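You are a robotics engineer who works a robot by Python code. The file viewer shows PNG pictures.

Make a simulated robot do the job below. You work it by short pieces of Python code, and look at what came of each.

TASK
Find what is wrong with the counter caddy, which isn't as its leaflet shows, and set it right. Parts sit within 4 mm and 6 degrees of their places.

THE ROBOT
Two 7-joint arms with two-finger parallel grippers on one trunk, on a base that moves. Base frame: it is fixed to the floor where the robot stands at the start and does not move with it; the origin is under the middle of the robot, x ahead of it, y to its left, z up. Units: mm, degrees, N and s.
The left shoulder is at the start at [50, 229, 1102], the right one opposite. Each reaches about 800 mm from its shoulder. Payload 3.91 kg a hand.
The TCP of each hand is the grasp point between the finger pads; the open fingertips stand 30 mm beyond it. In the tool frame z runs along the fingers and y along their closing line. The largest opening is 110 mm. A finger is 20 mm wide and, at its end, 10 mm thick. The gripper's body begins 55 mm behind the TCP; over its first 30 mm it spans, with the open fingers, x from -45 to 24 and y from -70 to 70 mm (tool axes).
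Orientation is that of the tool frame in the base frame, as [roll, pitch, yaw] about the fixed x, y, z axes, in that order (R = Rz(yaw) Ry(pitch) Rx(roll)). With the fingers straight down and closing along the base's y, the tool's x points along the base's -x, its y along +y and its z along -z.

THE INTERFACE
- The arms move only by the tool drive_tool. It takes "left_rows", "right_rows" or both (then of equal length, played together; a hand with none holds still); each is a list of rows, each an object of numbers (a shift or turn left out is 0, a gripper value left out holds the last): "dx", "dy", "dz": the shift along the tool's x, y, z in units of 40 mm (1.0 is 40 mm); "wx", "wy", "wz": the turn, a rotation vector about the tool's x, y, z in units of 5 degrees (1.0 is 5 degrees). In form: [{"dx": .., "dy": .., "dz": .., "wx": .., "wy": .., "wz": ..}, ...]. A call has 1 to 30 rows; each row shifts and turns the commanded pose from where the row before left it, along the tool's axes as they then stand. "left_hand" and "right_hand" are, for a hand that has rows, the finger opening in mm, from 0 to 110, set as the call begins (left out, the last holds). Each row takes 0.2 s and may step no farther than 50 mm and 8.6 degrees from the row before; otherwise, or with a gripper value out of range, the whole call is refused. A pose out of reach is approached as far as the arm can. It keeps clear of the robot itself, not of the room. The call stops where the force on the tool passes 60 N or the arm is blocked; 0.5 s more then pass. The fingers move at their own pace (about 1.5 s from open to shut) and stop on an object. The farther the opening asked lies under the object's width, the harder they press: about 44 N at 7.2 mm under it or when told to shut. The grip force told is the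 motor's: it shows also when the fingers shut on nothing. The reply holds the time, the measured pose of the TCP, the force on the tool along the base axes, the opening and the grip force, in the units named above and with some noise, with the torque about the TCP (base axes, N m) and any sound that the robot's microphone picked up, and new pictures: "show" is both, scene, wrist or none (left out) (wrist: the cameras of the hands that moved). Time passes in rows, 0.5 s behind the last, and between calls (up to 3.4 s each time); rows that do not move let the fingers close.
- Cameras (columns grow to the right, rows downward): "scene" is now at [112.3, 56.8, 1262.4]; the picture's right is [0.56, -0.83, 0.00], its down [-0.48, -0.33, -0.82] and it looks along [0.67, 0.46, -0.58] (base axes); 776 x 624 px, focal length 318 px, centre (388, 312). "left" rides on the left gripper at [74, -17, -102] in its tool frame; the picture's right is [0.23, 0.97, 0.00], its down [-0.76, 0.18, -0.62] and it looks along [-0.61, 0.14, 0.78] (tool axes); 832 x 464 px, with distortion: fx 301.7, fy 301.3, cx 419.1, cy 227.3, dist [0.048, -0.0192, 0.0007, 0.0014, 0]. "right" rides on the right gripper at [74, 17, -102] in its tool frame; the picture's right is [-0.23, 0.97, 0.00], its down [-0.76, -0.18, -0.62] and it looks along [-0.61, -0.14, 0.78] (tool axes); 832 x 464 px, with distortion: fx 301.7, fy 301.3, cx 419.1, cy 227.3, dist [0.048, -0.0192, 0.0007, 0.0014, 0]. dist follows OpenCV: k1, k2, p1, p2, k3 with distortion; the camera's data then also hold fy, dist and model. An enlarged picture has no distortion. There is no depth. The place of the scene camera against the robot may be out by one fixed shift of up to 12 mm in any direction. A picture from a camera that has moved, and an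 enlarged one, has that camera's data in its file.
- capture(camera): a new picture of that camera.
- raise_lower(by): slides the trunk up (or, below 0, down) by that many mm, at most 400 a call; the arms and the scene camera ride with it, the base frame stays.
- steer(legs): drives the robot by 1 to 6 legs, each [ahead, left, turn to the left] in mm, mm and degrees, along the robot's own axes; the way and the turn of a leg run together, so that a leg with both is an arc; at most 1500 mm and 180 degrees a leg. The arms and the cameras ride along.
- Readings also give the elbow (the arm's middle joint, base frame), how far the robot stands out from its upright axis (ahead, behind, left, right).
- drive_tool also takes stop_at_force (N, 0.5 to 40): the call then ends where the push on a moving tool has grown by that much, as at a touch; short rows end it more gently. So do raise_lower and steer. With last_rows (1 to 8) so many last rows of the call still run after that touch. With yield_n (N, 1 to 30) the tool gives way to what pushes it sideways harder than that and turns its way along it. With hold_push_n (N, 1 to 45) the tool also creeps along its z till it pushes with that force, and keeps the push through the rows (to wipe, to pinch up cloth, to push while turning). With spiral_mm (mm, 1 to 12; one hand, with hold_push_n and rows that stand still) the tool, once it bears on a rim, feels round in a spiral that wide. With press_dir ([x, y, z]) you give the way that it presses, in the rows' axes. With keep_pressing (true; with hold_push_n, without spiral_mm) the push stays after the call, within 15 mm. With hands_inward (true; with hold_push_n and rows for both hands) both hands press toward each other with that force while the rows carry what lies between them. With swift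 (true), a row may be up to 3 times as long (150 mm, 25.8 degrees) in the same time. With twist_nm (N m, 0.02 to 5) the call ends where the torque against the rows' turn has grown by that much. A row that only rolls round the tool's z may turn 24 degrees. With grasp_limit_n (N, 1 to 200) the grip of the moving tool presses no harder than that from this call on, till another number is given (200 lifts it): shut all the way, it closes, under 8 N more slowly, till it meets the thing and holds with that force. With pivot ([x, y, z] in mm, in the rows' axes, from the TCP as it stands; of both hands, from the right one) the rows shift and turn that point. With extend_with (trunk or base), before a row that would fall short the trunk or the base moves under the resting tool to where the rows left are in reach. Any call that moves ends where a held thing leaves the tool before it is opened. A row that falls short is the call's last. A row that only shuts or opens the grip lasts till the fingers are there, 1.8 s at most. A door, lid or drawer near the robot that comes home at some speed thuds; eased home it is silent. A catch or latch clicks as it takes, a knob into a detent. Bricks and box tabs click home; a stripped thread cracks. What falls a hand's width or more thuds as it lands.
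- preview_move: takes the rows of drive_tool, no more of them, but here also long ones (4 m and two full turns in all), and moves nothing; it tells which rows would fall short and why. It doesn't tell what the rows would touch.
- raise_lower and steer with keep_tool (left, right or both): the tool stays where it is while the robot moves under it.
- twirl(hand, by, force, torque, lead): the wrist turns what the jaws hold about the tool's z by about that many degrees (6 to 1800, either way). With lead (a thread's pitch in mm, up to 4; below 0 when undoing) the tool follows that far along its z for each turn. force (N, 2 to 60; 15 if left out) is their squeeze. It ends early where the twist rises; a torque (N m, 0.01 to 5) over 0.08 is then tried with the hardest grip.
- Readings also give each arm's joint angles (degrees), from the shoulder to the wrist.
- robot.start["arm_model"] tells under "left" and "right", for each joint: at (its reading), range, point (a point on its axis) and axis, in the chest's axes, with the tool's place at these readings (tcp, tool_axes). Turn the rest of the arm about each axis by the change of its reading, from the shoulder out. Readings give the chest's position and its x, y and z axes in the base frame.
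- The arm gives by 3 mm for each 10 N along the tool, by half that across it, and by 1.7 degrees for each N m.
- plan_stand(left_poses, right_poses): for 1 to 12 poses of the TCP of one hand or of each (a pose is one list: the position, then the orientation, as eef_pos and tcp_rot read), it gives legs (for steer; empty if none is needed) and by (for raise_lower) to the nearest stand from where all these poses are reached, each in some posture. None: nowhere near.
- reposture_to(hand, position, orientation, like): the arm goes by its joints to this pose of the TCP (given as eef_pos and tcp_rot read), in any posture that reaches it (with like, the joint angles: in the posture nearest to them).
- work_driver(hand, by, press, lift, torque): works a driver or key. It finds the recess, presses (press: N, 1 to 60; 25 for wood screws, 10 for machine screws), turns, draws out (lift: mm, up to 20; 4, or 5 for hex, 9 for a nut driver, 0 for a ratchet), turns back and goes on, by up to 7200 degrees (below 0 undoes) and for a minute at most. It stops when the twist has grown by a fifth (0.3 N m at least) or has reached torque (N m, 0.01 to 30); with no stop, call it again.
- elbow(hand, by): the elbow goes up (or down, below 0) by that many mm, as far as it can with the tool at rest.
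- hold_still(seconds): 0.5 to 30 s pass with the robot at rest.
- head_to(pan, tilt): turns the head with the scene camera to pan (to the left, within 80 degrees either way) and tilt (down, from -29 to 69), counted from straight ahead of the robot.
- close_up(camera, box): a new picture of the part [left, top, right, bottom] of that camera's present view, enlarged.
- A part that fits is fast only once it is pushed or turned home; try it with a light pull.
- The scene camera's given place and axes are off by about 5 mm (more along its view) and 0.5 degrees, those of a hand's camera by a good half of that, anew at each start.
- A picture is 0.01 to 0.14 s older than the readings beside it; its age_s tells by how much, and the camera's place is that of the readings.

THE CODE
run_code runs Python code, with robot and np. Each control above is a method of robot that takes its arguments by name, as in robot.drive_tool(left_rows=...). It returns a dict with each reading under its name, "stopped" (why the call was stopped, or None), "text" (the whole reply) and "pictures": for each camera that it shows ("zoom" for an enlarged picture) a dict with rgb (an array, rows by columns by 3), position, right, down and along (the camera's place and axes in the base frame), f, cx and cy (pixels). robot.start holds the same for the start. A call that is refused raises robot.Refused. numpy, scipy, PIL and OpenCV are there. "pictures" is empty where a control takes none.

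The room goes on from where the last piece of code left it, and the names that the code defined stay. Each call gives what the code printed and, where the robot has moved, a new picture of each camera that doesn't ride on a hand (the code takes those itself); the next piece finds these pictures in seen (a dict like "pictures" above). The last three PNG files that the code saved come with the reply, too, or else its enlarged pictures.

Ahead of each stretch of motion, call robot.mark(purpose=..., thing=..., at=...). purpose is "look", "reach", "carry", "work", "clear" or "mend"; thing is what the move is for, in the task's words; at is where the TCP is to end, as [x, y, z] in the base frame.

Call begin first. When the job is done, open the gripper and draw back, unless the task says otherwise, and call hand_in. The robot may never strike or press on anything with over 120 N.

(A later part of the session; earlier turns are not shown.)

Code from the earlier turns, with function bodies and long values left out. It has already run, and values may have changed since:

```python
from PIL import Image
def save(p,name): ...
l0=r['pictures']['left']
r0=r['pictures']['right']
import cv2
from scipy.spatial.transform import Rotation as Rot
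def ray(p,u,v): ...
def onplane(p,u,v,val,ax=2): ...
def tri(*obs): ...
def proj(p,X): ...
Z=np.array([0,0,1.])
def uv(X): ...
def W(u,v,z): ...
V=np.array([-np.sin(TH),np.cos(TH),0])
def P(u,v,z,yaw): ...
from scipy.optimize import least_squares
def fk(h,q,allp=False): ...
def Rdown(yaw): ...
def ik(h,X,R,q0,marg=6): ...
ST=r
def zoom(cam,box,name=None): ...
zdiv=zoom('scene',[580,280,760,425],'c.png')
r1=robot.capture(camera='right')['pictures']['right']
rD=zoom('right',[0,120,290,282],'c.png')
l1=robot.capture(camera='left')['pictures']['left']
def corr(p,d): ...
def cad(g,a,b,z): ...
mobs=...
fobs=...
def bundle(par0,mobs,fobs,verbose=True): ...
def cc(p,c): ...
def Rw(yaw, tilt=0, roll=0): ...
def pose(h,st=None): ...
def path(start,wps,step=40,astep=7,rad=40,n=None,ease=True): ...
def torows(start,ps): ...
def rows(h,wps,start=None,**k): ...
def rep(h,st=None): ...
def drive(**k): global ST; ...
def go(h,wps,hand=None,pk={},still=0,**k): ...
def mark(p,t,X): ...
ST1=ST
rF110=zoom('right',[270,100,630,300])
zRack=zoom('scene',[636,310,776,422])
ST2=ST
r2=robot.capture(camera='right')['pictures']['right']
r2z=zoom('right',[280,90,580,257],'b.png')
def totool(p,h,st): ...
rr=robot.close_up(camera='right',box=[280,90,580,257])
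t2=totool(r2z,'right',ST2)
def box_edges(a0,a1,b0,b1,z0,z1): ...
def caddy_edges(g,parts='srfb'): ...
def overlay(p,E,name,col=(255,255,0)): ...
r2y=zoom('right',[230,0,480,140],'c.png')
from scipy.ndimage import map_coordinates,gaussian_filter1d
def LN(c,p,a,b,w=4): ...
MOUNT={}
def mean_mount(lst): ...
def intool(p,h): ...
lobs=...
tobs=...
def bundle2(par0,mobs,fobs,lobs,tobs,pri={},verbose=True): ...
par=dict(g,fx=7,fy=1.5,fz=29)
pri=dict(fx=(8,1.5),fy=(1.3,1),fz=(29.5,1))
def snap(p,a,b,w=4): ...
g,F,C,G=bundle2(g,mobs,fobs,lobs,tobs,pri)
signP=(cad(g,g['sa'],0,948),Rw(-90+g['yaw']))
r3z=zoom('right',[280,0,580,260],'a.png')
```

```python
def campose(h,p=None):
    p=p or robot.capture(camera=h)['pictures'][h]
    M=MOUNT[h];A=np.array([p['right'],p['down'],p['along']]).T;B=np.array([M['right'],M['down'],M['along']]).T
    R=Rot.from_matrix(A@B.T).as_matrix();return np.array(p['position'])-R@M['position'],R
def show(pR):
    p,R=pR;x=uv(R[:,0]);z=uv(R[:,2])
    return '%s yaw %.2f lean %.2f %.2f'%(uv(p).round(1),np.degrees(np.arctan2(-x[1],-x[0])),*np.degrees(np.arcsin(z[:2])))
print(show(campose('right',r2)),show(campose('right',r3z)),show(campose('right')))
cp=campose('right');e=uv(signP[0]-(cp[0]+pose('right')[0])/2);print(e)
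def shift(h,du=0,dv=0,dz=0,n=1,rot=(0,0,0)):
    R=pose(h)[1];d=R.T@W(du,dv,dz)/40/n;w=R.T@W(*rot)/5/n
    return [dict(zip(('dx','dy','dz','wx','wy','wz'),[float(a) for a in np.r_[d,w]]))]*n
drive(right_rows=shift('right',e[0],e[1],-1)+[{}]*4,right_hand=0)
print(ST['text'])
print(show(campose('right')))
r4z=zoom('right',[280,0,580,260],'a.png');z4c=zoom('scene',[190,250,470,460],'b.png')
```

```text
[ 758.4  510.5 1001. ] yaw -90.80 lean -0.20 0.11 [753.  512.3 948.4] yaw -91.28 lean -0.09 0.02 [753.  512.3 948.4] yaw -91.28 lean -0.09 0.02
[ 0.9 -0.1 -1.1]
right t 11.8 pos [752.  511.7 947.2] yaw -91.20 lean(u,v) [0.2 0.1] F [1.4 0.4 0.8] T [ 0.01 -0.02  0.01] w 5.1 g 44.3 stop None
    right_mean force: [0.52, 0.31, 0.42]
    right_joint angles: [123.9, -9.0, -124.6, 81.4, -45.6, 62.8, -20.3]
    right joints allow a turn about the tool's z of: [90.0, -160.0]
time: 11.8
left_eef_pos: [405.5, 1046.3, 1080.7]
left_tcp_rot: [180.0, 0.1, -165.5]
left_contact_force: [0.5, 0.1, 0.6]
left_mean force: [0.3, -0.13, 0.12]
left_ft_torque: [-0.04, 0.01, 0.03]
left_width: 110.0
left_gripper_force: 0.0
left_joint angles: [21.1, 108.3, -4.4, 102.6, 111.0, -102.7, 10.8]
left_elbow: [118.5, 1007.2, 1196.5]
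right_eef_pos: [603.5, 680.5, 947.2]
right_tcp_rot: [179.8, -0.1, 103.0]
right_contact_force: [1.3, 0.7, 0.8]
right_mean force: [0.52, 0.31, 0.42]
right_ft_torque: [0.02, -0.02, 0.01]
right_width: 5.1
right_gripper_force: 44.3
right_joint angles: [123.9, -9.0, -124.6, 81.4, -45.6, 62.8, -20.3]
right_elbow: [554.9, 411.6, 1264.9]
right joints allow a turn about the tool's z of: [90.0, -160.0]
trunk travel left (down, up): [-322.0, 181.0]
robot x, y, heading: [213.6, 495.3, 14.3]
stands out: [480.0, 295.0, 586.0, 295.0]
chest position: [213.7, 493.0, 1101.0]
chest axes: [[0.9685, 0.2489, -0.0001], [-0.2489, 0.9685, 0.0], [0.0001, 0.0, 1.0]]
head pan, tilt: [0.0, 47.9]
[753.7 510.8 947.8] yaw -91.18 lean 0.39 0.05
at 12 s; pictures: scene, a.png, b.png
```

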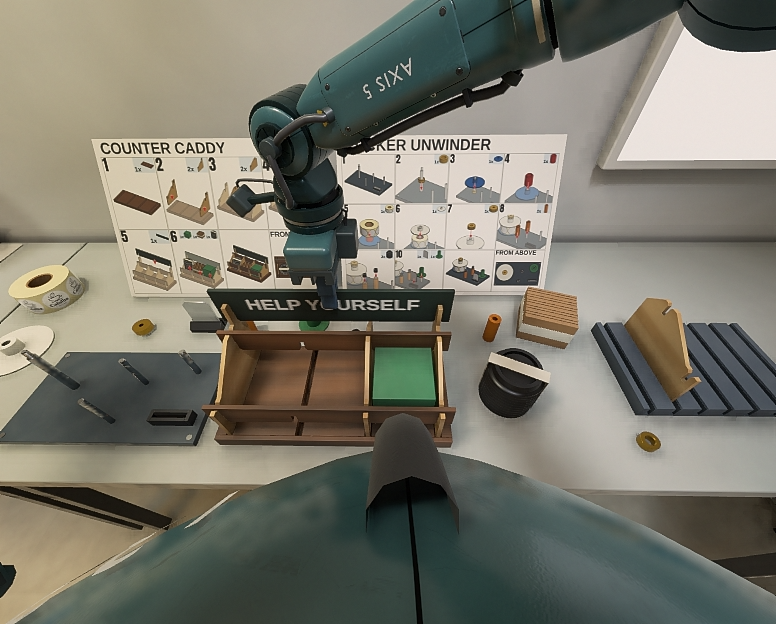

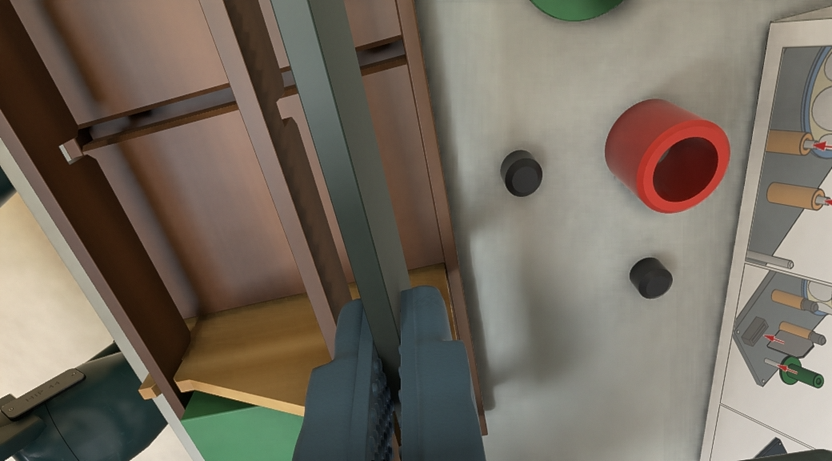

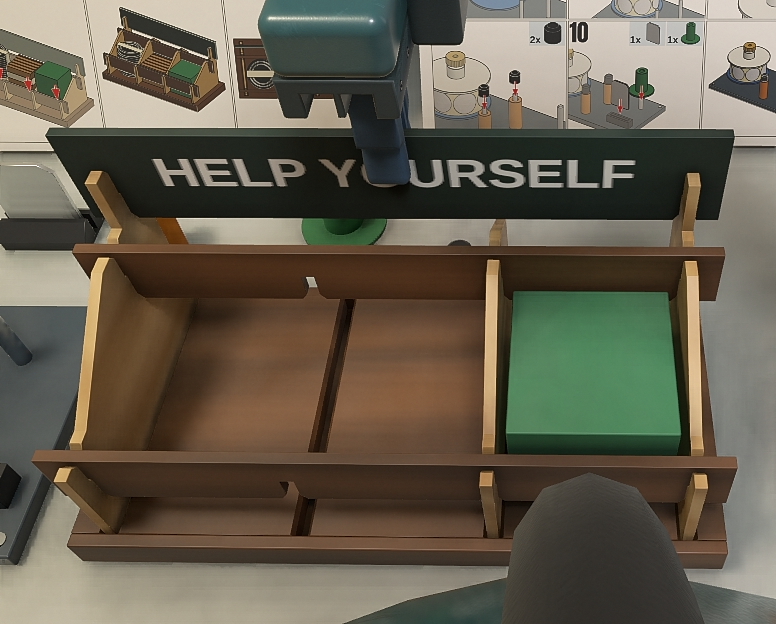

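```python
def avgpose(l,w=None):
    return np.average([a[0] for a in l],0,w),Rot.from_matrix([a[1] for a in l]).mean(w).as_matrix()
def meas(h): return avgpose([pose(h),campose(h)])
CMD={'right':avgpose([meas('right'),signP]),'left':avgpose([meas('left'),pose('left',ST1),pose('left',ST2)])}
def apply(s,rws):
    p,R=s
    for r in rws:
        p=p+R@np.array([r.get(k,0) for k in('dx','dy','dz')])*40
        R=R@Rot.from_rotvec(np.radians(5*np.array([r.get(k,0) for k in('wx','wy','wz')]))).as_matrix()
    return p,R
def rows(h,wps,start=None,**k):
    s=start or CMD[h];return torows(s,path(s,wps,**k))
def drive(gain=0.3,**k):
    global ST
    ST=robot.drive_tool(**k)
    for h in ('left','right'):
        if h+'_rows' in k:
            rep(h);c=apply(CMD[h],k[h+'_rows']);m=meas(h)
            print('    cmd',show(c),'| meas',show(m))
            if ST['stopped'] or 'hold_push_n' in k or 'yield_n' in k: CMD[h]=m
            else: CMD[h]=avgpose([c,m],[1-gain,gain+1e-9])
    return ST
signG=CMD['right'];print(show(signG))
mark('work','sign of the counter caddy',signG[0]+Z*50)
go('right',[(signG[0]+Z*12,signG[1])],pk=dict(n=4,ease=False),stop_at_force=8)
z5c=zoom('scene',[190,250,470,460],'b.png')
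```

```text
[753.3 511.4 947.7] yaw -91.12 lean 0.15 0.04
right t 13.1 pos [753.1 512.5 959. ] yaw -91.30 lean(u,v) [ 0.2 -0. ] F [-0.9 -0.5 -0.8] T [ 0.   -0.03 -0.04] w 5.1 g 43.9 stop None
    right_joint angles: [125.3, -9.0, -124.4, 80.9, -44.0, 63.9, -21.2]
    right joints allow a turn about the tool's z of: [90.0, -160.0]
    cmd [753.3 511.4 959.7] yaw -91.12 lean 0.15 0.04 | meas [753.4 512.3 959.3] yaw -91.30 lean 0.28 0.05
at 13 s; pictures: scene, b.png
```

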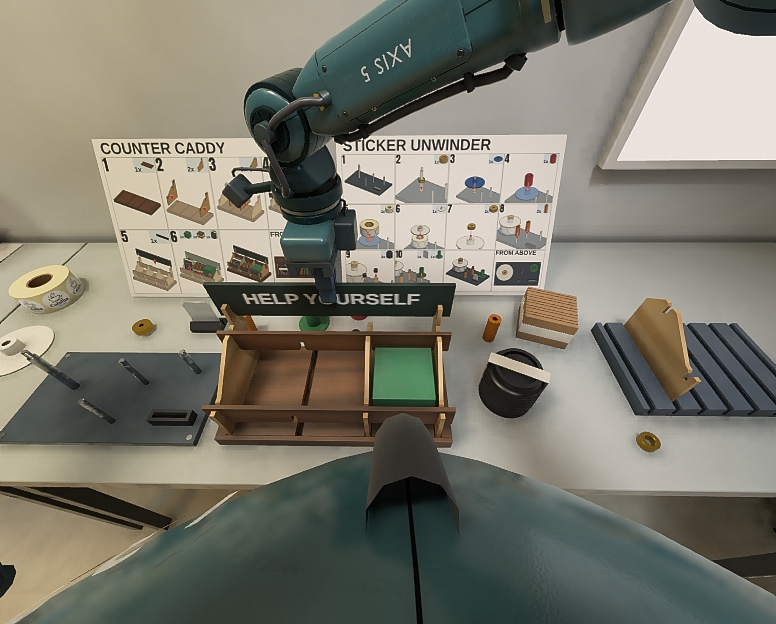

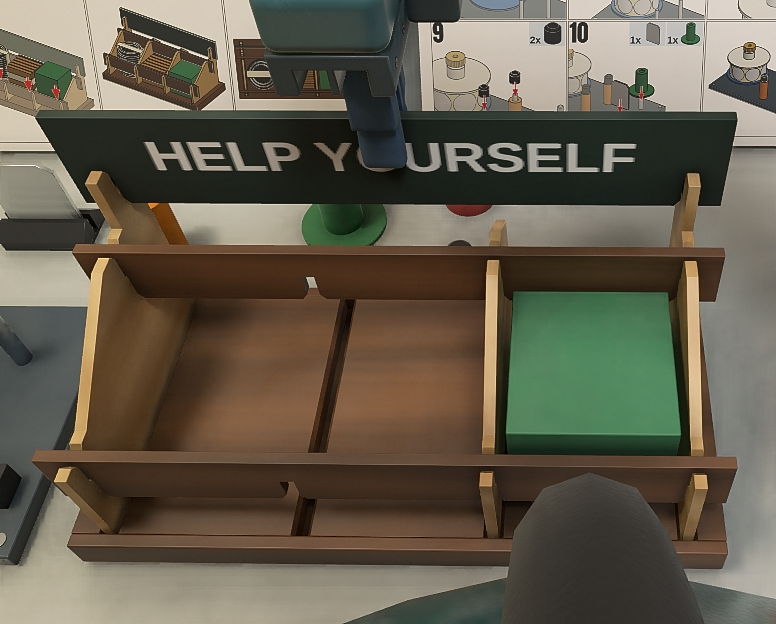

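```python
p=cc(zdiv,'scene')
fr=[(302,555),(331,556),(413,557),(442,557),(524,557),(554,557),(635,558),(666,558),(747,559)]
bk=[(92,183),(118,183),(181,183),(451,185),(476,185),(541,185),(566,185),(629,186),(654,186)]
print([uv(onplane(p,*a,785))[:2] for a in fr]);print([uv(onplane(p,*a,785))[:2] for a in bk])
p=cc(rD,'right')
print([uv(onplane(p,*a,785))[:2] for a in [(228,43),(217,46),(198,51),(143,66),(127,71),(74,85),(57,89),(5,99),(501,336),(487,338),(473,341),(428,349)]])
save(zRack,'a.png')
```

```text
[array([654.2,  42.6]), array([653.8,  32.8]), array([653.2,   4.7]), array([653.1,  -5.2]), array([652.9, -33.4]), array([652.8, -43.7]), array([652.2, -71.2]), array([652.1, -81.8]), array([ 651.5, -109.3])]
[array([823.8,  39. ]), array([823.7,  27.9]), array([823.3,   1. ]), array([ 820.8, -113.1]), array([ 820.6, -123.6]), array([ 820.3, -151.1]), array([ 820.1, -161.7]), array([ 819.2, -187.9]), array([ 819.1, -198.4])]
[array([653.1,  51.3]), array([653.2,  45.5]), array([653.2,  35.4]), array([653.4,   5.5]), array([653.7,  -3.7]), array([653.8, -33.2]), array([653.6, -42.5]), array([652.2, -70.3]), array([823.7,  48.3]), array([823.2,  39.7]), array([823.4,  30.5]), array([822.9,   1.6])]
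at 13 s; pictures: a.png
```

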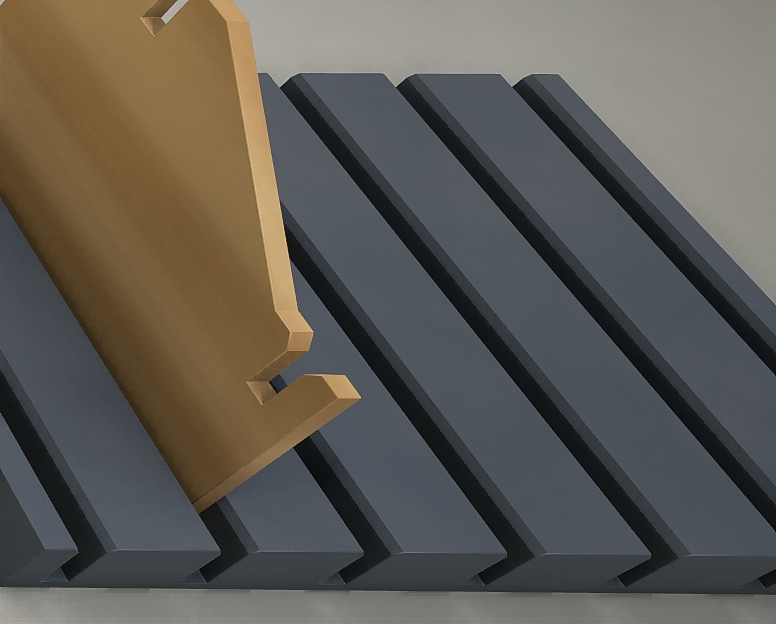

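```python
RY=-1.3
def slot(i,z,du=0): return W(738+du,-1.7-38.3*(i-2)+du*np.radians(RY),z)
mark('carry','sign, to the rack',slot(4,835))
wps=[(signG[0]+Z*75,signG[1]),(slot(4,1000),Rw(-180+RY)),(slot(4,866),Rw(-180+RY))]
rw=rows('right',wps,rad=30,step=36);print(len(rw),robot.preview_move(right_rows=rw)['text'])
drive(right_rows=rw)
r5=robot.capture(camera='right')['pictures']['right'];save(r5,'a.png')
r5z=zoom('right',[240,0,600,280],'b.png');z6r=zoom('scene',[616,310,776,460],'c.png')
```

```text
24 every row is in reach
right t 18.3 pos [738.9 -77.  867.3] yaw 179.00 lean(u,v) [-0.4   0.01] F [ 0.2 -0.  -1. ] T [0.01 0.01 0.01] w 5.1 g 44.2 stop None
    right_joint angles: [114.5, 80.7, -126.4, 91.5, -86.4, 78.1, 10.5]
    right joints allow a turn about the tool's z of: [160.0, -180.0]
    cmd [738.  -78.3 866. ] yaw 178.70 lean -0.00 -0.00 | meas [738.4 -78.8 866.7] yaw 178.96 lean -0.34 -0.04
at 18 s; pictures: scene, a.png, b.png, c.png
```

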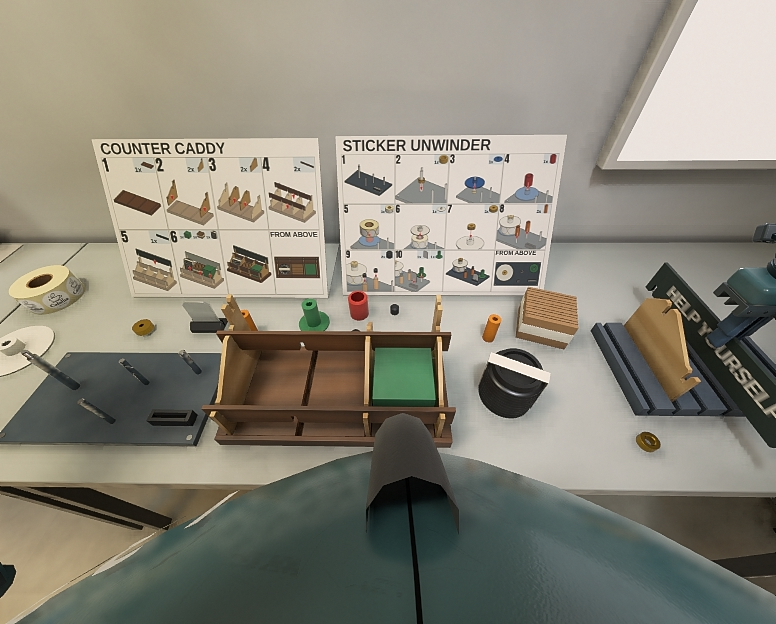

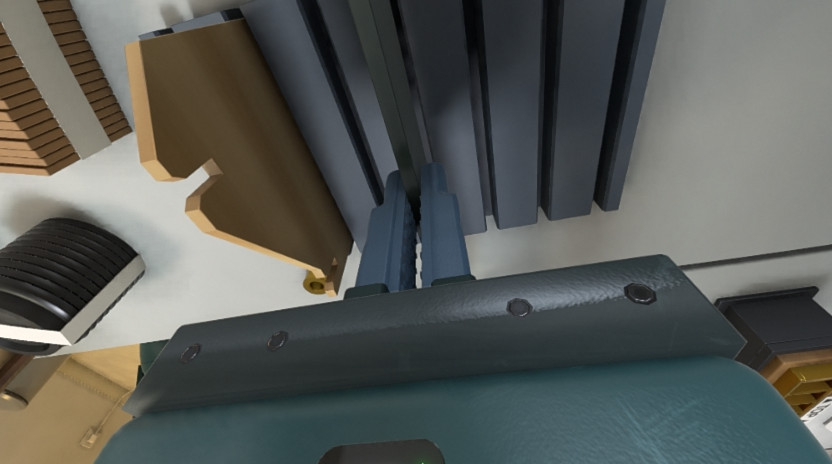

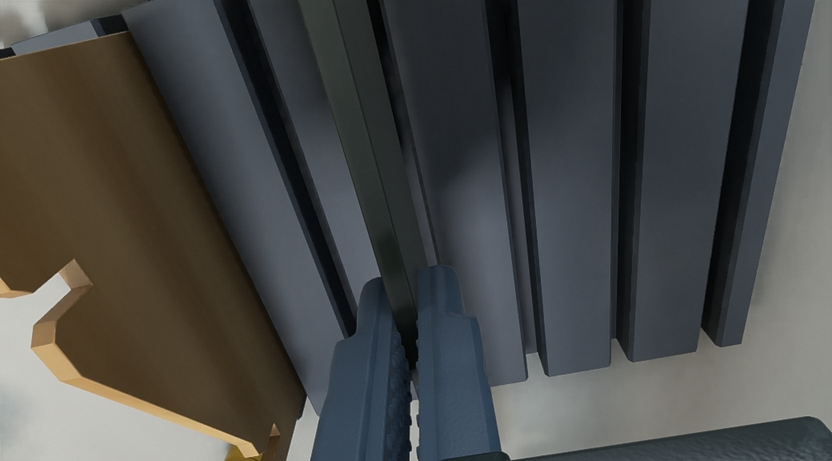

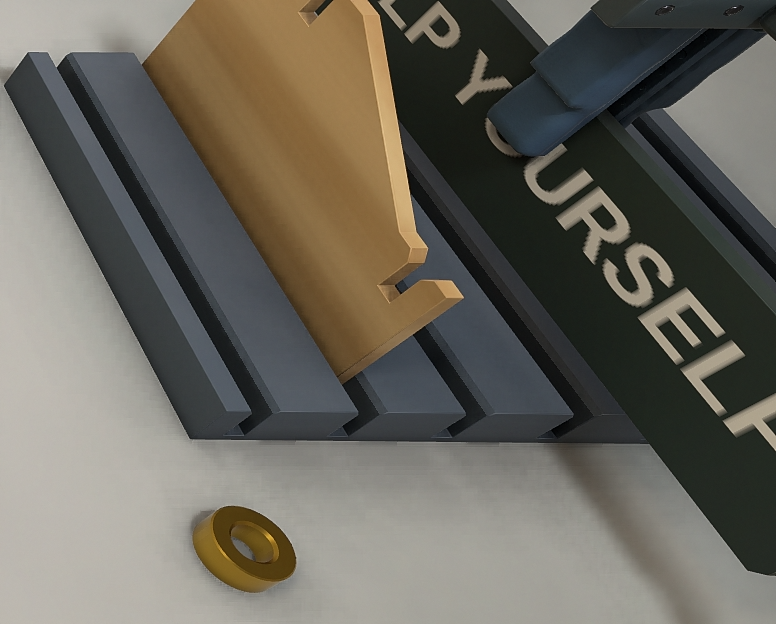

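```python
def hc(p,h,pR=None):
    X,R=pR or CMD[h];M=MOUNT[h];q=dict(p)
    q['position']=X+R@M['position']
    for k in ('right','down','along'): q[k]=R@M[k]
    return corr(q,C[h])
P5=CMD['right'];print(show(P5))
q=hc(r5z,'right')
def edge(q,a,b,z,w=4):
    a,b=snap(q,a,b,w);A,B=uv(onplane(q,*a,z)),uv(onplane(q,*b,z));return A,B
for nm,a,b in [('s3 left',(217,10),(338,322)),('s3 right',(249,10),(354,312)),('s4 right',(385,10),(439,255)),('s5 left',(483,10),(526,370)),('s5 right',(521,10),(547,370)),('s6 left',(616,10),(611,360)),('s6 right',(649,10),(634,355)),('s7 left',(747,10),(697,345)),('s7 right',(782,10),(721,340)),('end',(810,10),(742,340))]:
    A,B=edge(q,a,b,785);s=(A[1]-B[1])/(A[0]-B[0]);print(nm,A,B,'v@738 %.1f yaw %.2f'%(A[1]+s*(738-A[0]),np.degrees(s)))
zLeaf=zoom('scene',[215,215,325,303],'a.png')
zcad=zoom('scene',[190,250,470,460],'b.png')
zL2=zoom('scene',[190,280,340,400]);zR2=zoom('scene',[340,280,490,400])
r5d=zoom('right',[100,0,400,310],'c.png')
```

```text
[738.1 -78.4 866.2] yaw 178.78 lean -0.10 -0.01
s3 left [816.2 -38.2 785. ] [704.3 -35.9 785. ] v@738 -36.6 yaw -1.16
s3 right [813.9 -48.8 785. ] [707.6 -46.2 785. ] v@738 -47.0 yaw -1.40
s4 right [804.1 -86.5 785. ] [724.1 -85.  785. ] v@738 -85.2 yaw -1.14
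s5 left [ 797.1 -113.9  785. ] [ 658.2 -111.   785. ] v@738 -112.7 yaw -1.20
s5 right [ 794.5 -124.4  785. ] [ 655.8 -121.4  785. ] v@738 -123.2 yaw -1.22
s6 left [ 787.6 -151.7  785. ] [ 654.9 -148.8  785. ] v@738 -150.6 yaw -1.24
s6 right [ 785.  -162.2  785. ] [ 655.2 -159.4  785. ] v@738 -161.2 yaw -1.24
s7 left [ 778.  -189.7  785. ] [ 653.9 -187.   785. ] v@738 -188.9 yaw -1.25
s7 right [ 775.4 -199.9  785. ] [ 654.1 -197.2  785. ] v@738 -199.1 yaw -1.27
end [ 773.2 -208.4  785. ] [ 652.1 -205.7  785. ] v@738 -207.6 yaw -1.30
at 18 s; pictures: a.png, b.png, c.png
```

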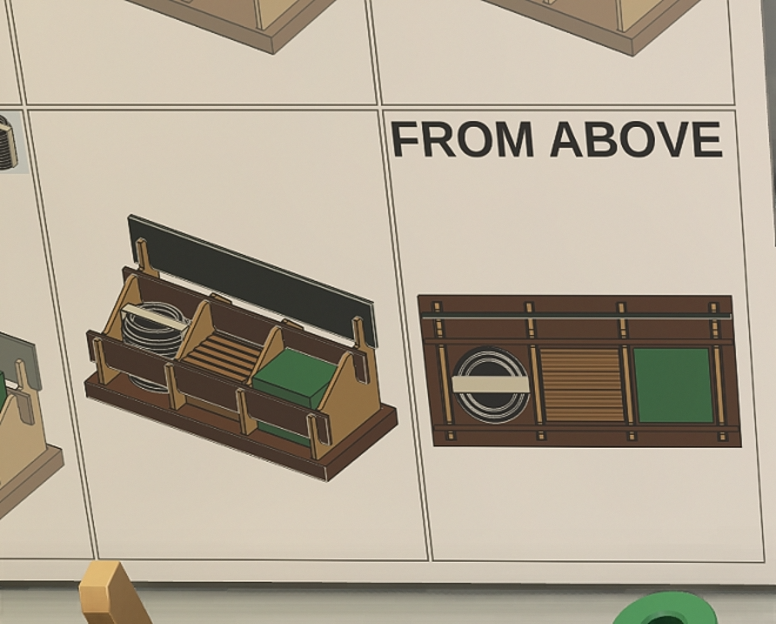

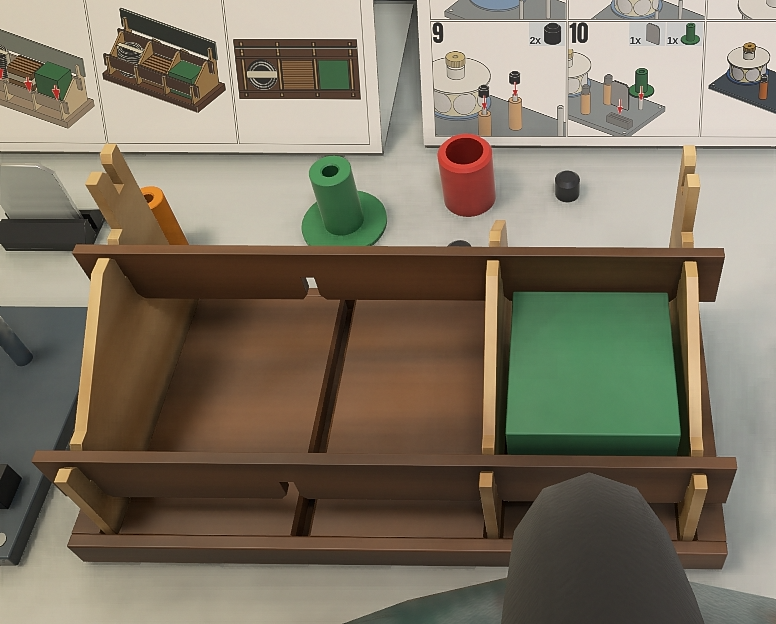

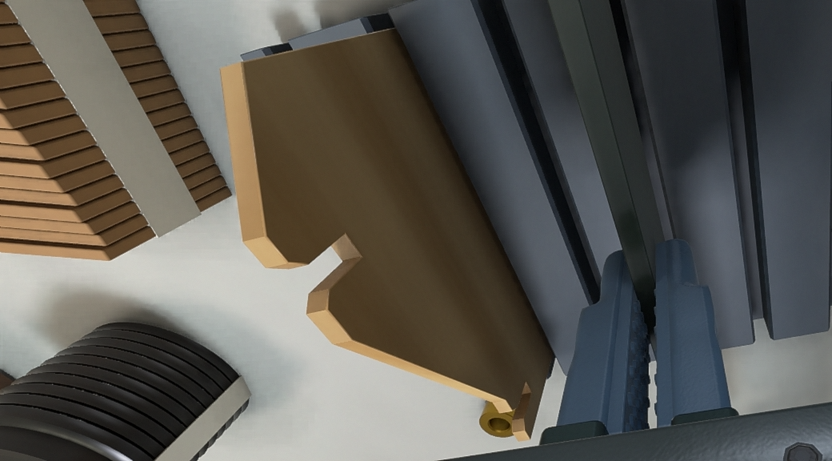

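```python
RY=-1.25
def slot(i,z,du=0): return W(738+du,-79.9-38.05*(i-4)+du*np.radians(RY),z)
Rk=Rw(-180+RY)
ps=[(slot(4,z),Rk) for z in (861,856,851,846,841,838,836,834,832,830)]
drive(right_rows=torows(CMD['right'],ps),stop_at_force=3)
z7r=zoom('scene',[616,310,776,460],'c.png')
```

```text
right t 20.7 pos [737.5 -77.8 831.4] yaw 178.90 lean(u,v) [-0.1 -0.1] F [-0.6  0.1  1.3] T [ 0.01 -0.21 -0.03] w 5.1 g 44.1 stop None
    right_joint angles: [103.3, 80.1, -120.1, 90.1, -87.7, 73.0, 10.3]
    right joints allow a turn about the tool's z of: [160.0, -180.0]
    cmd [738.  -79.9 830. ] yaw 178.75 lean -0.00 -0.00 | meas [738.1 -79.4 832.1] yaw 178.88 lean -0.03 -0.09
at 21 s; pictures: scene, c.png
```

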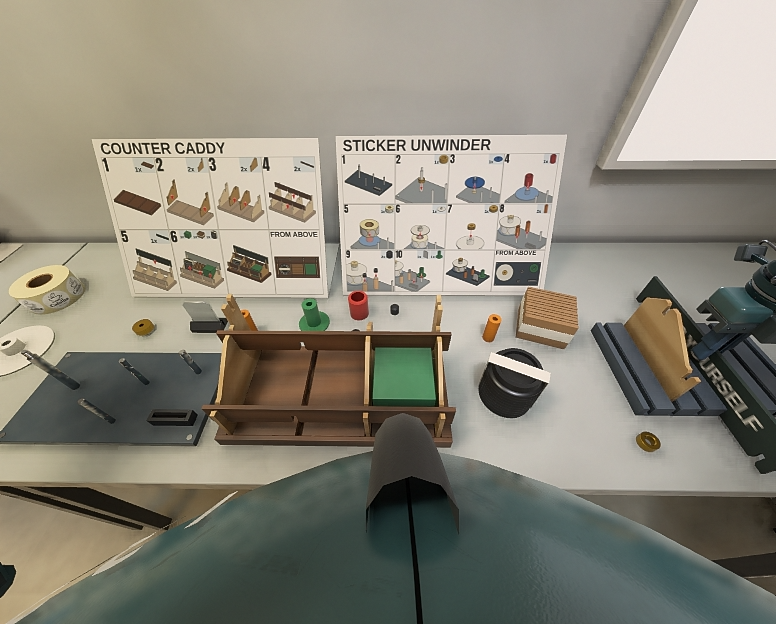

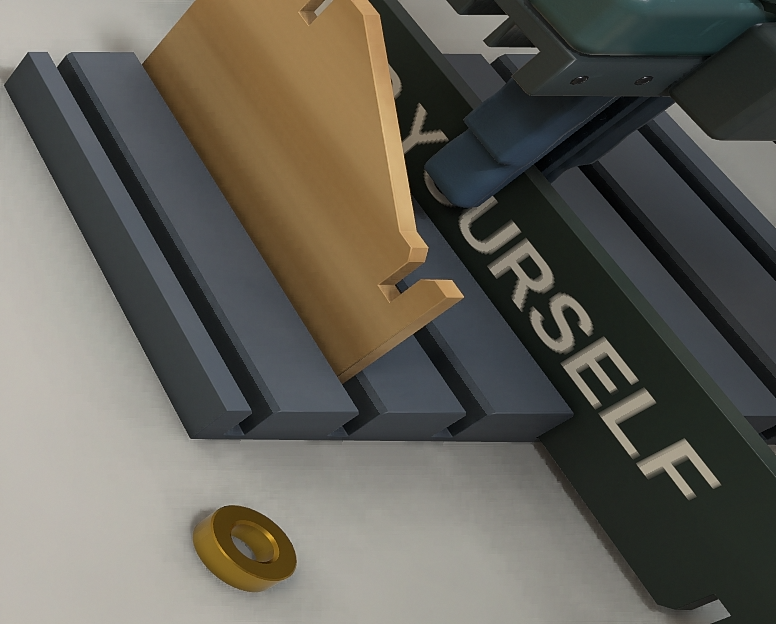

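```python
CMD['right']=(slot(4,830),Rk);signRack=(slot(4,830.8),Rk)
r6z=zoom('right',[240,0,600,280])
mark('clear','sign',slot(4,900))
drive(right_rows=[{}]*2,right_hand=26,gain=0.1)
r7z=zoom('right',[240,0,600,280])
railP=(cad(g,g['ra'],0,893),Rw(-90+g['yaw']))
mark('reach','rear rail',railP[0])
rw=rows('right',[(slot(4,975),Rk),(railP[0]+Z*85,railP[1]),railP],rad=45,step=40);print(len(rw))
drive(right_rows=rw)
r8z=zoom('right',[280,0,580,260])
overlay(hc(r8z,'right'),caddy_edges(g,'rfb'),'a.png');save(r8z,'b.png')
```

```text
right t 21.7 pos [737.1 -79.1 831.2] yaw 178.90 lean(u,v) [-0.  -0.1] F [0.6 0.  0.1] T [ 0.01 -0.02  0.  ] w 25.9 g 0.1 stop None
    right_mean force: [0.05, -0.06, -0.13]
    right_joint angles: [103.3, 80.1, -120.2, 90.1, -87.7, 72.9, 10.4]
    right joints allow a turn about the tool's z of: [160.0, -180.0]
    cmd [738.  -79.9 830. ] yaw 178.75 lean -0.00 -0.00 | meas [738.  -80.2 831.1] yaw 178.85 lean 0.03 -0.10
23
right t 26.7 pos [725.6 513.8 892.5] yaw -91.10 lean(u,v) [-0.01 -0.3 ] F [0.1 0.3 0.2] T [-0.01  0.02 -0.01] w 25.9 g 0.0 stop None
    right_joint angles: [99.1, -1.2, -103.1, 86.9, -80.0, 77.7, -2.8]
    right joints allow a turn about the tool's z of: [180.0, -170.0]
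    cmd [725.6 512.1 893. ] yaw -91.06 lean 0.00 -0.00 | meas [725.5 513.7 892.4] yaw -91.15 lean 0.05 -0.25
at 27 s; pictures: scene, a.png, b.png
```

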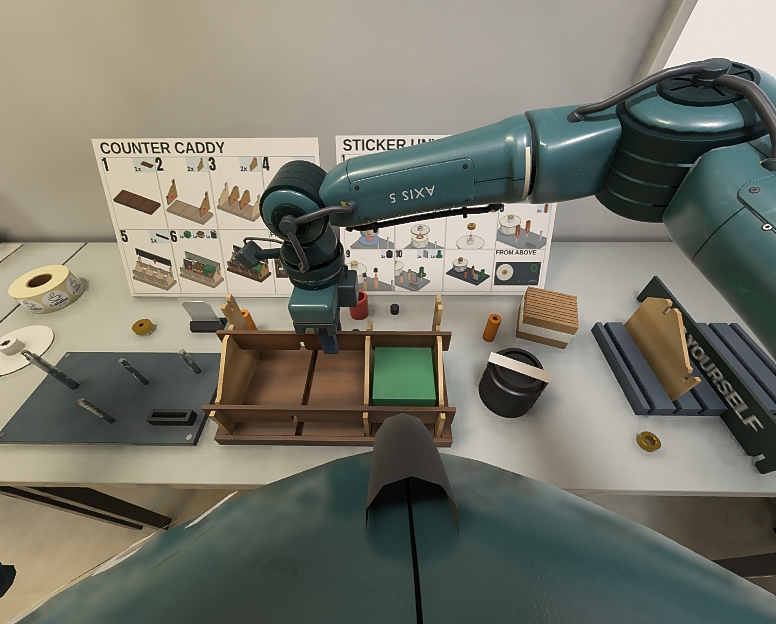

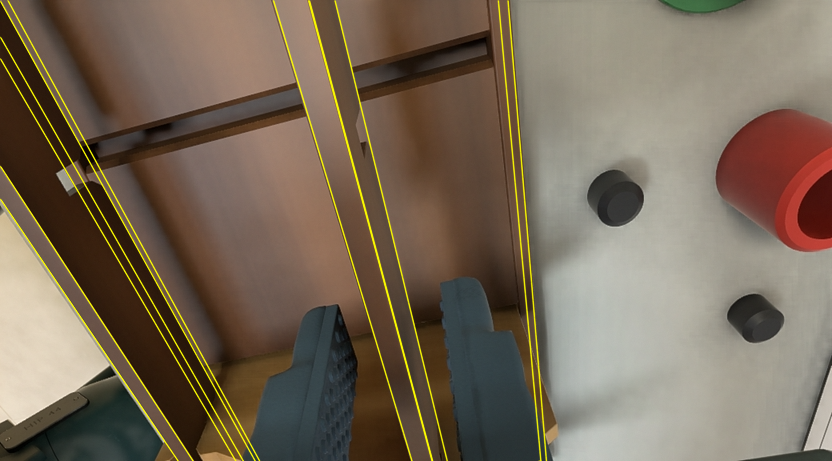

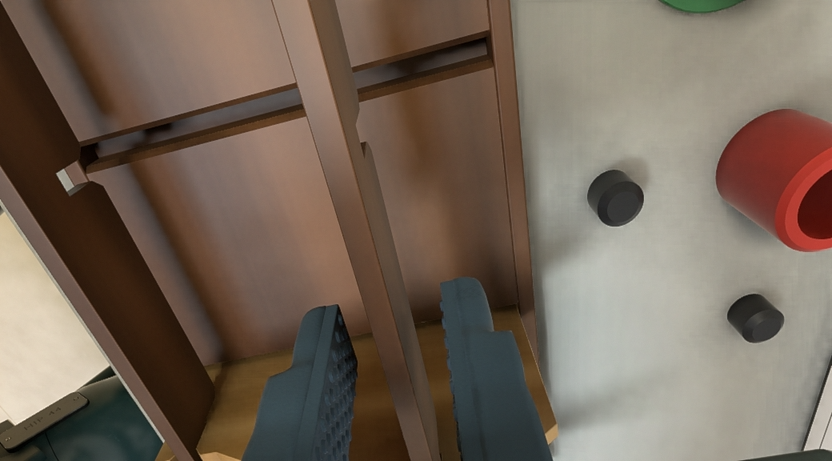

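```python
P8=CMD['right']
drive(right_rows=shift('right',-0.3,0,0,rot=(0,0,-0.1))+[{}]*2,right_hand=0)
railG=CMD['right'];print(show(railG))
r9z=zoom('right',[280,0,580,260]);z9L=zoom('scene',[190,280,340,400]);z9R=zoom('scene',[340,280,490,400])
mark('work','rear rail',railG[0]+Z*42)
go('right',[(railG[0]+Z*14,railG[1])],pk=dict(n=4,ease=False),stop_at_force=5)
z10c=zoom('scene',[190,250,470,460],'b.png')
```

```text
right t 27.4 pos [725.9 513.3 893.6] yaw -91.10 lean(u,v) [-0.01 -0.3 ] F [-0.6  0.4  0. ] T [0.02 0.   0.01] w 4.9 g 43.5 stop None
    right_mean force: [-0.01, 0.19, 0.02]
    right_joint angles: [99.1, -0.9, -103.2, 87.2, -80.0, 77.6, -2.7]
    right joints allow a turn about the tool's z of: [180.0, -170.0]
    cmd [725.3 512.6 892.8] yaw -91.19 lean 0.02 -0.08 | meas [726.  513.  893.1] yaw -91.07 lean -0.01 -0.26
[725.5 512.7 892.9] yaw -91.15 lean 0.01 -0.13
right t 28.6 pos [725.1 513.  907.1] yaw -91.10 lean(u,v) [-0.01 -0.3 ] F [-0.  -0.5 -0.9] T [-0.02 -0.04  0.  ] w 4.9 g 43.9 stop None
    right_joint angles: [100.3, -0.7, -102.0, 87.2, -78.9, 78.9, -3.0]
    right joints allow a turn about the tool's z of: [180.0, -170.0]
    cmd [725.5 512.7 906.9] yaw -91.15 lean 0.01 -0.13 | meas [725.8 512.6 907. ] yaw -91.12 lean 0.00 -0.28
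at 29 s; pictures: scene, b.png
```

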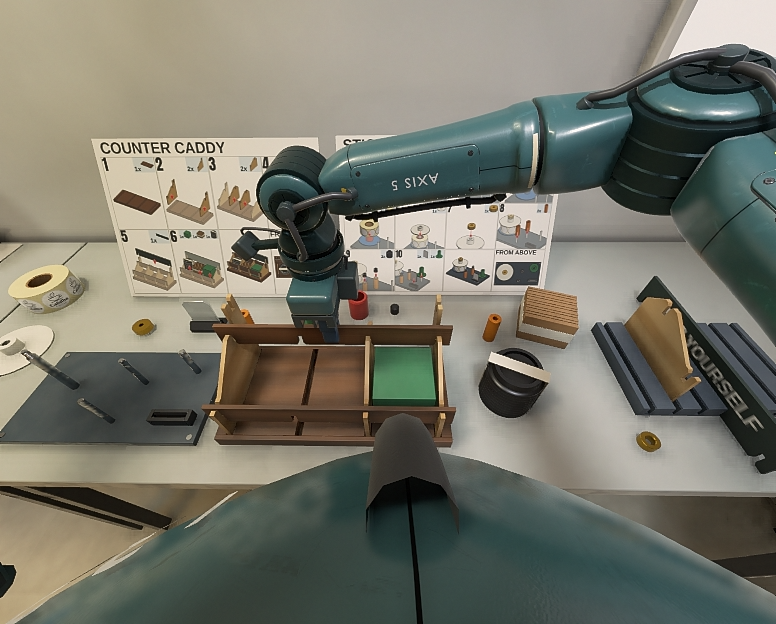

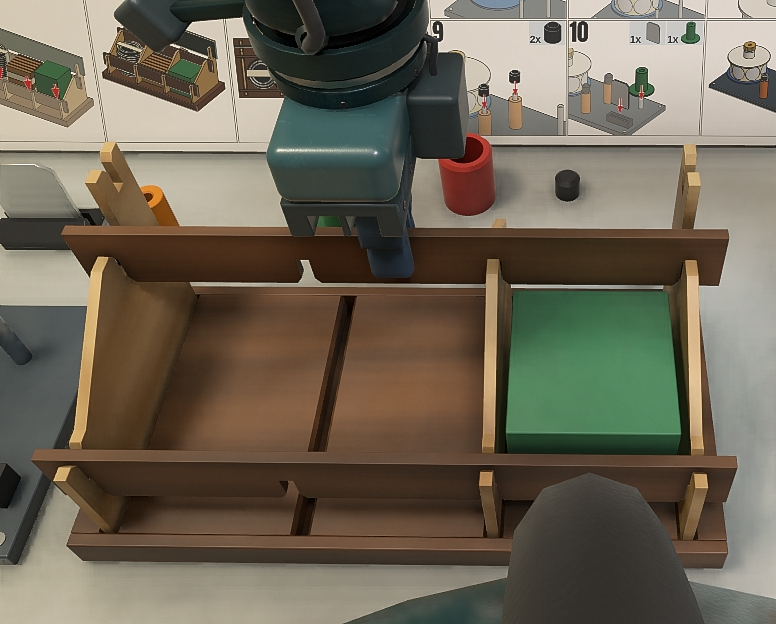

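```python
mark('carry','rear rail, to the rack',slot(6,816))
wps=[(railG[0]+Z*105,railG[1]),(slot(6,975),Rk),(slot(6,842),Rk)]
rw=rows('right',wps,rad=35,step=36);pv=robot.preview_move(right_rows=rw)['text'];print(len(rw),pv)
assert pv.startswith('every')
drive(right_rows=rw)
r10z=zoom('right',[240,0,600,280],'b.png')
def rack_edges():
    E=[]
    for i in range(1,8):
        for s in (-5.2,5.2): E.append((slot(i,785,-85)+V*s,slot(i,785,85)+V*s))
    return E
overlay(hc(r10z,'right'),rack_edges(),'a.png')
```

```text
27 every row is in reach
right t 34.5 pos [ 736.8 -156.1  840.6] yaw 178.70 lean(u,v) [-0.29  0.41] F [ 0.6  0.  -0.7] T [-0.    0.02 -0.04] w 4.9 g 44.0 stop None
    right_joint angles: [100.7, 80.2, -116.5, 75.0, -83.7, 75.5, -5.1]
    right joints allow a turn about the tool's z of: [170.0, -160.0]
    cmd [ 738. -156.  842.] yaw 178.75 lean -0.00 -0.00 | meas [ 737.4 -157.3  840.5] yaw 178.71 lean -0.26 0.29
at 35 s; pictures: scene, b.png, a.png
```

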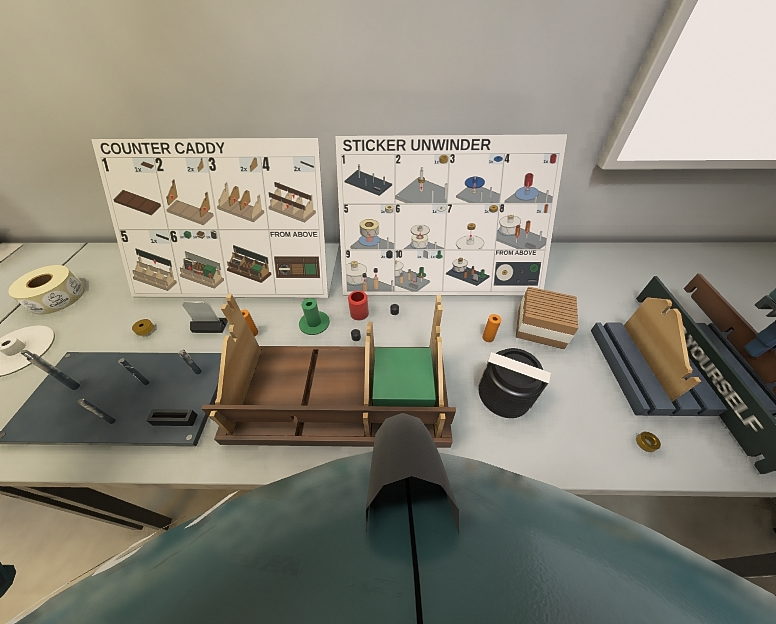

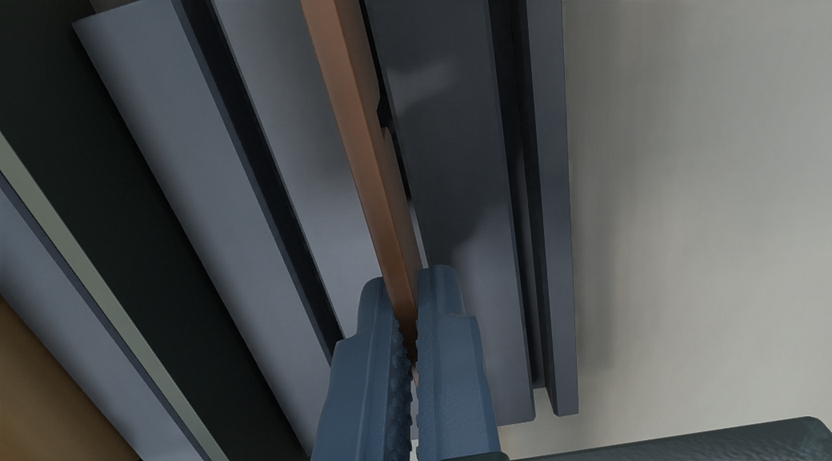

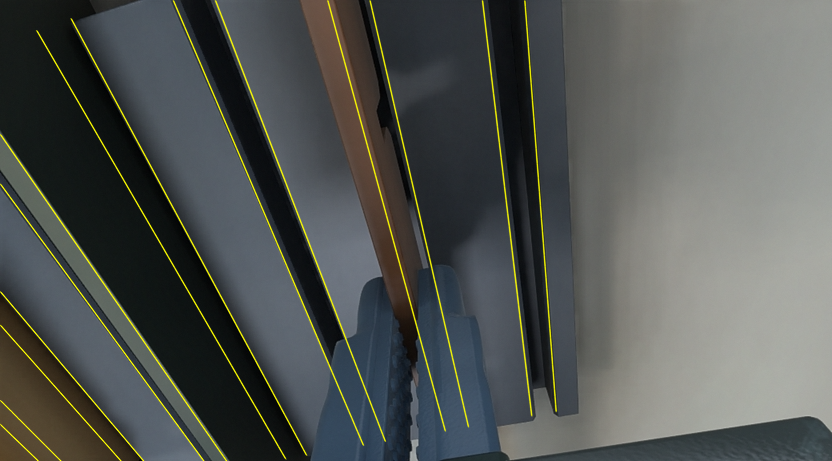

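```python
P10=CMD['right']
ps=[(slot(6,z)-V*0.4,Rk) for z in (837,832,827,822,818,816)]
drive(right_rows=torows(CMD['right'],ps),stop_at_force=3)
r11z=zoom('right',[240,0,600,280],'b.png')
q0=np.array(ST['left_joint angles']);print(ST['chest position'],ST['trunk travel left (down, up)'])
frontP=(cad(g,g['fa'],0,853),Rw(-90+g['yaw']))
lw=rows('left',[(frontP[0]+Z*130+V*40,frontP[1]),(frontP[0]+Z*50,frontP[1])]);print(len(lw),robot.preview_move(left_rows=lw+[{'dz':1.25}])['text'])
```

```text
right t 36.1 pos [ 738.  -155.3  815.7] yaw 178.80 lean(u,v) [-0.29  0.31] F [-0.4 -0.4 -0.1] T [ 0.01 -0.03  0.  ] w 4.9 g 43.7 stop None
    right_joint angles: [97.0, 78.9, -117.3, 73.6, -82.4, 71.2, -5.5]
    right joints allow a turn about the tool's z of: [170.0, -160.0]
    cmd [ 738.  -156.4  816. ] yaw 178.75 lean -0.00 -0.00 | meas [ 737.6 -156.3  815.2] yaw 178.78 lean -0.30 0.27
[214.6, 494.0, 1100.7] [-322.0, 181.0]
18 left hand would fall short: row 17, 18, 19 (row 17: joint 1, 2 at its end (1 is at the shoulder); short by 6.0 mm and 0.0 degrees; another posture of the arm reaches the last pose; with extend_with the robot looks for a place from which the rows are in reach)
at 36 s; pictures: scene, b.png
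```

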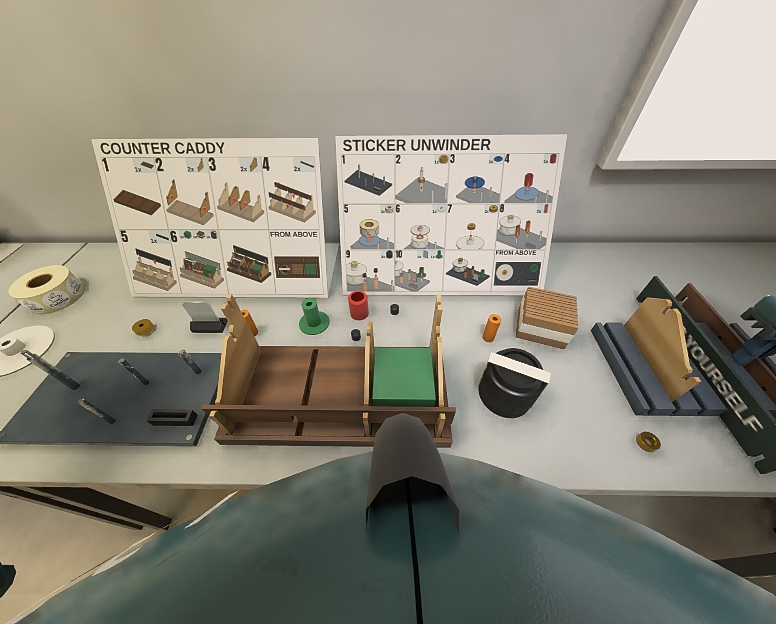

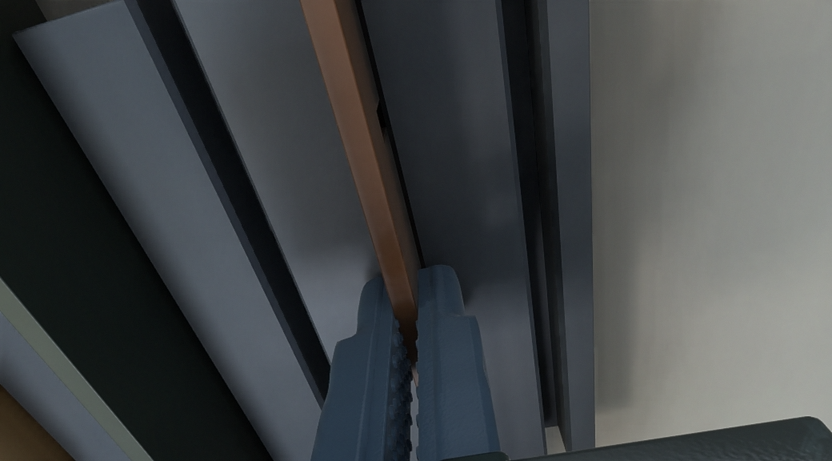

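```python
def tocad(X):
    d=uv(X)-[g['cu'],g['cv'],0];c,s=np.cos(np.radians(g['yaw'])),np.sin(np.radians(g['yaw']))
    return np.array([d[0]*c+d[1]*s,-d[0]*s+d[1]*c,d[2]])
def hit(p,u,v,P0,n):
    o,d=ray(p,u,v);return o+d*((P0-o)@n)/(d@n)
q=hc(r5d,'right',P5);nr=W(-np.radians(RY),1,0)
for nm,px in dict(rear=(243,62),rearbot=(395,28),rp1=(265,237),rp2=(287,262),rp3=(308,263),rs1=(346,233),rs2=(361,257),p1=(329,290),p2=(326,309),p3=(351,339),f1=(506,402),fs1=(526,381),f6=(530,438)).items():
    print(nm,uv(hit(q,*px,slot(2,800)-V*2.8,nr)))
print('tri rear L',*[uv(a) if i==0 else a for i,a in enumerate(tri((q,221,67),(cc(zdiv,'scene'),289,77),(cc(rD,'right'),321,437)))])
print('tri peak L',*[uv(a) if i==0 else a for i,a in enumerate(tri((q,334,343),(cc(zdiv,'scene'),419,146),(cc(rD,'right'),163,390)))])
print('tri front L',*[uv(a) if i==0 else a for i,a in enumerate(tri((q,519,441),(cc(zdiv,'scene'),509,436),(cc(rD,'right'),42,158)))])
q=hc(r8z,'right',P8)
for nm,a,b in [('groove v+',(85,139),(292,85)),('groove v+',(356,67),(484,31)),('groove v-',(92,172),(300,118)),('groove v-',(364,101),(488,68)),('in v+',(100,144),(292,92)),('in v-',(95,165),(300,110)),('rear end',(487,5),(510,250))]:
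    A,B=snap(q,a,b,3);print(nm,tocad(onplane(q,*A,785)),tocad(onplane(q,*B,785)))
print('front end',tocad(onplane(q,78,141,785)),tocad(onplane(q,87,173,785)))
zG=zoom('scene',[240,335,380,448],'a.png');zL3=zoom('scene',[190,280,340,400],'b.png');zR3=zoom('scene',[340,280,490,400],'c.png')
```

```text
rear [818.   -8.3 854.6]
rearbot [818.2  -8.3 781.1]
rp1 [788.9  -7.7 880. ]
rp2 [782.6  -7.6 879.8]
rp3 [779.8  -7.5 875.3]
rs1 [779.4  -7.5 859.2]
rs2 [772.6  -7.4 859.8]
p1 [772.3  -7.3 875.5]
p2 [769.7  -7.3 879.8]
p3 [760.3  -7.1 879.8]
f1 [692.9  -5.6 839.6]
fs1 [684.   -5.4 818.5]
f6 [668.2  -5.1 838.7]
tri rear L [819.   -2.1 853.9] [0.6, 0.3, 0.5]
tri peak L [760.5  -1.1 879.2] [0.7, 0.3, 0.5]
tri front L [668.6   0.1 839.4] [0.4, 0.6, 0.7]
groove v+ [-68.8  52.  785. ] [  8.9  52.1 785. ]
groove v+ [ 31.3  52.1 785. ] [ 73.7  52.1 785. ]
groove v- [-72.7  41.5 785. ] [  8.2  41.5 785. ]
groove v- [ 31.2  41.5 785. ] [ 73.7  41.6 785. ]
in v+ [-64.2  50.4 785. ] [  8.2  50.4 785. ]
in v- [-70.1  43.9 785. ] [  9.  44. 785.]
rear end [ 76.2  58.4 785. ] [ 75.8 -23.4 785. ]
front end [-71.6  52.1 785. ] [-74.7  41.6 785. ]
at 36 s; pictures: a.png, b.png, c.png
```

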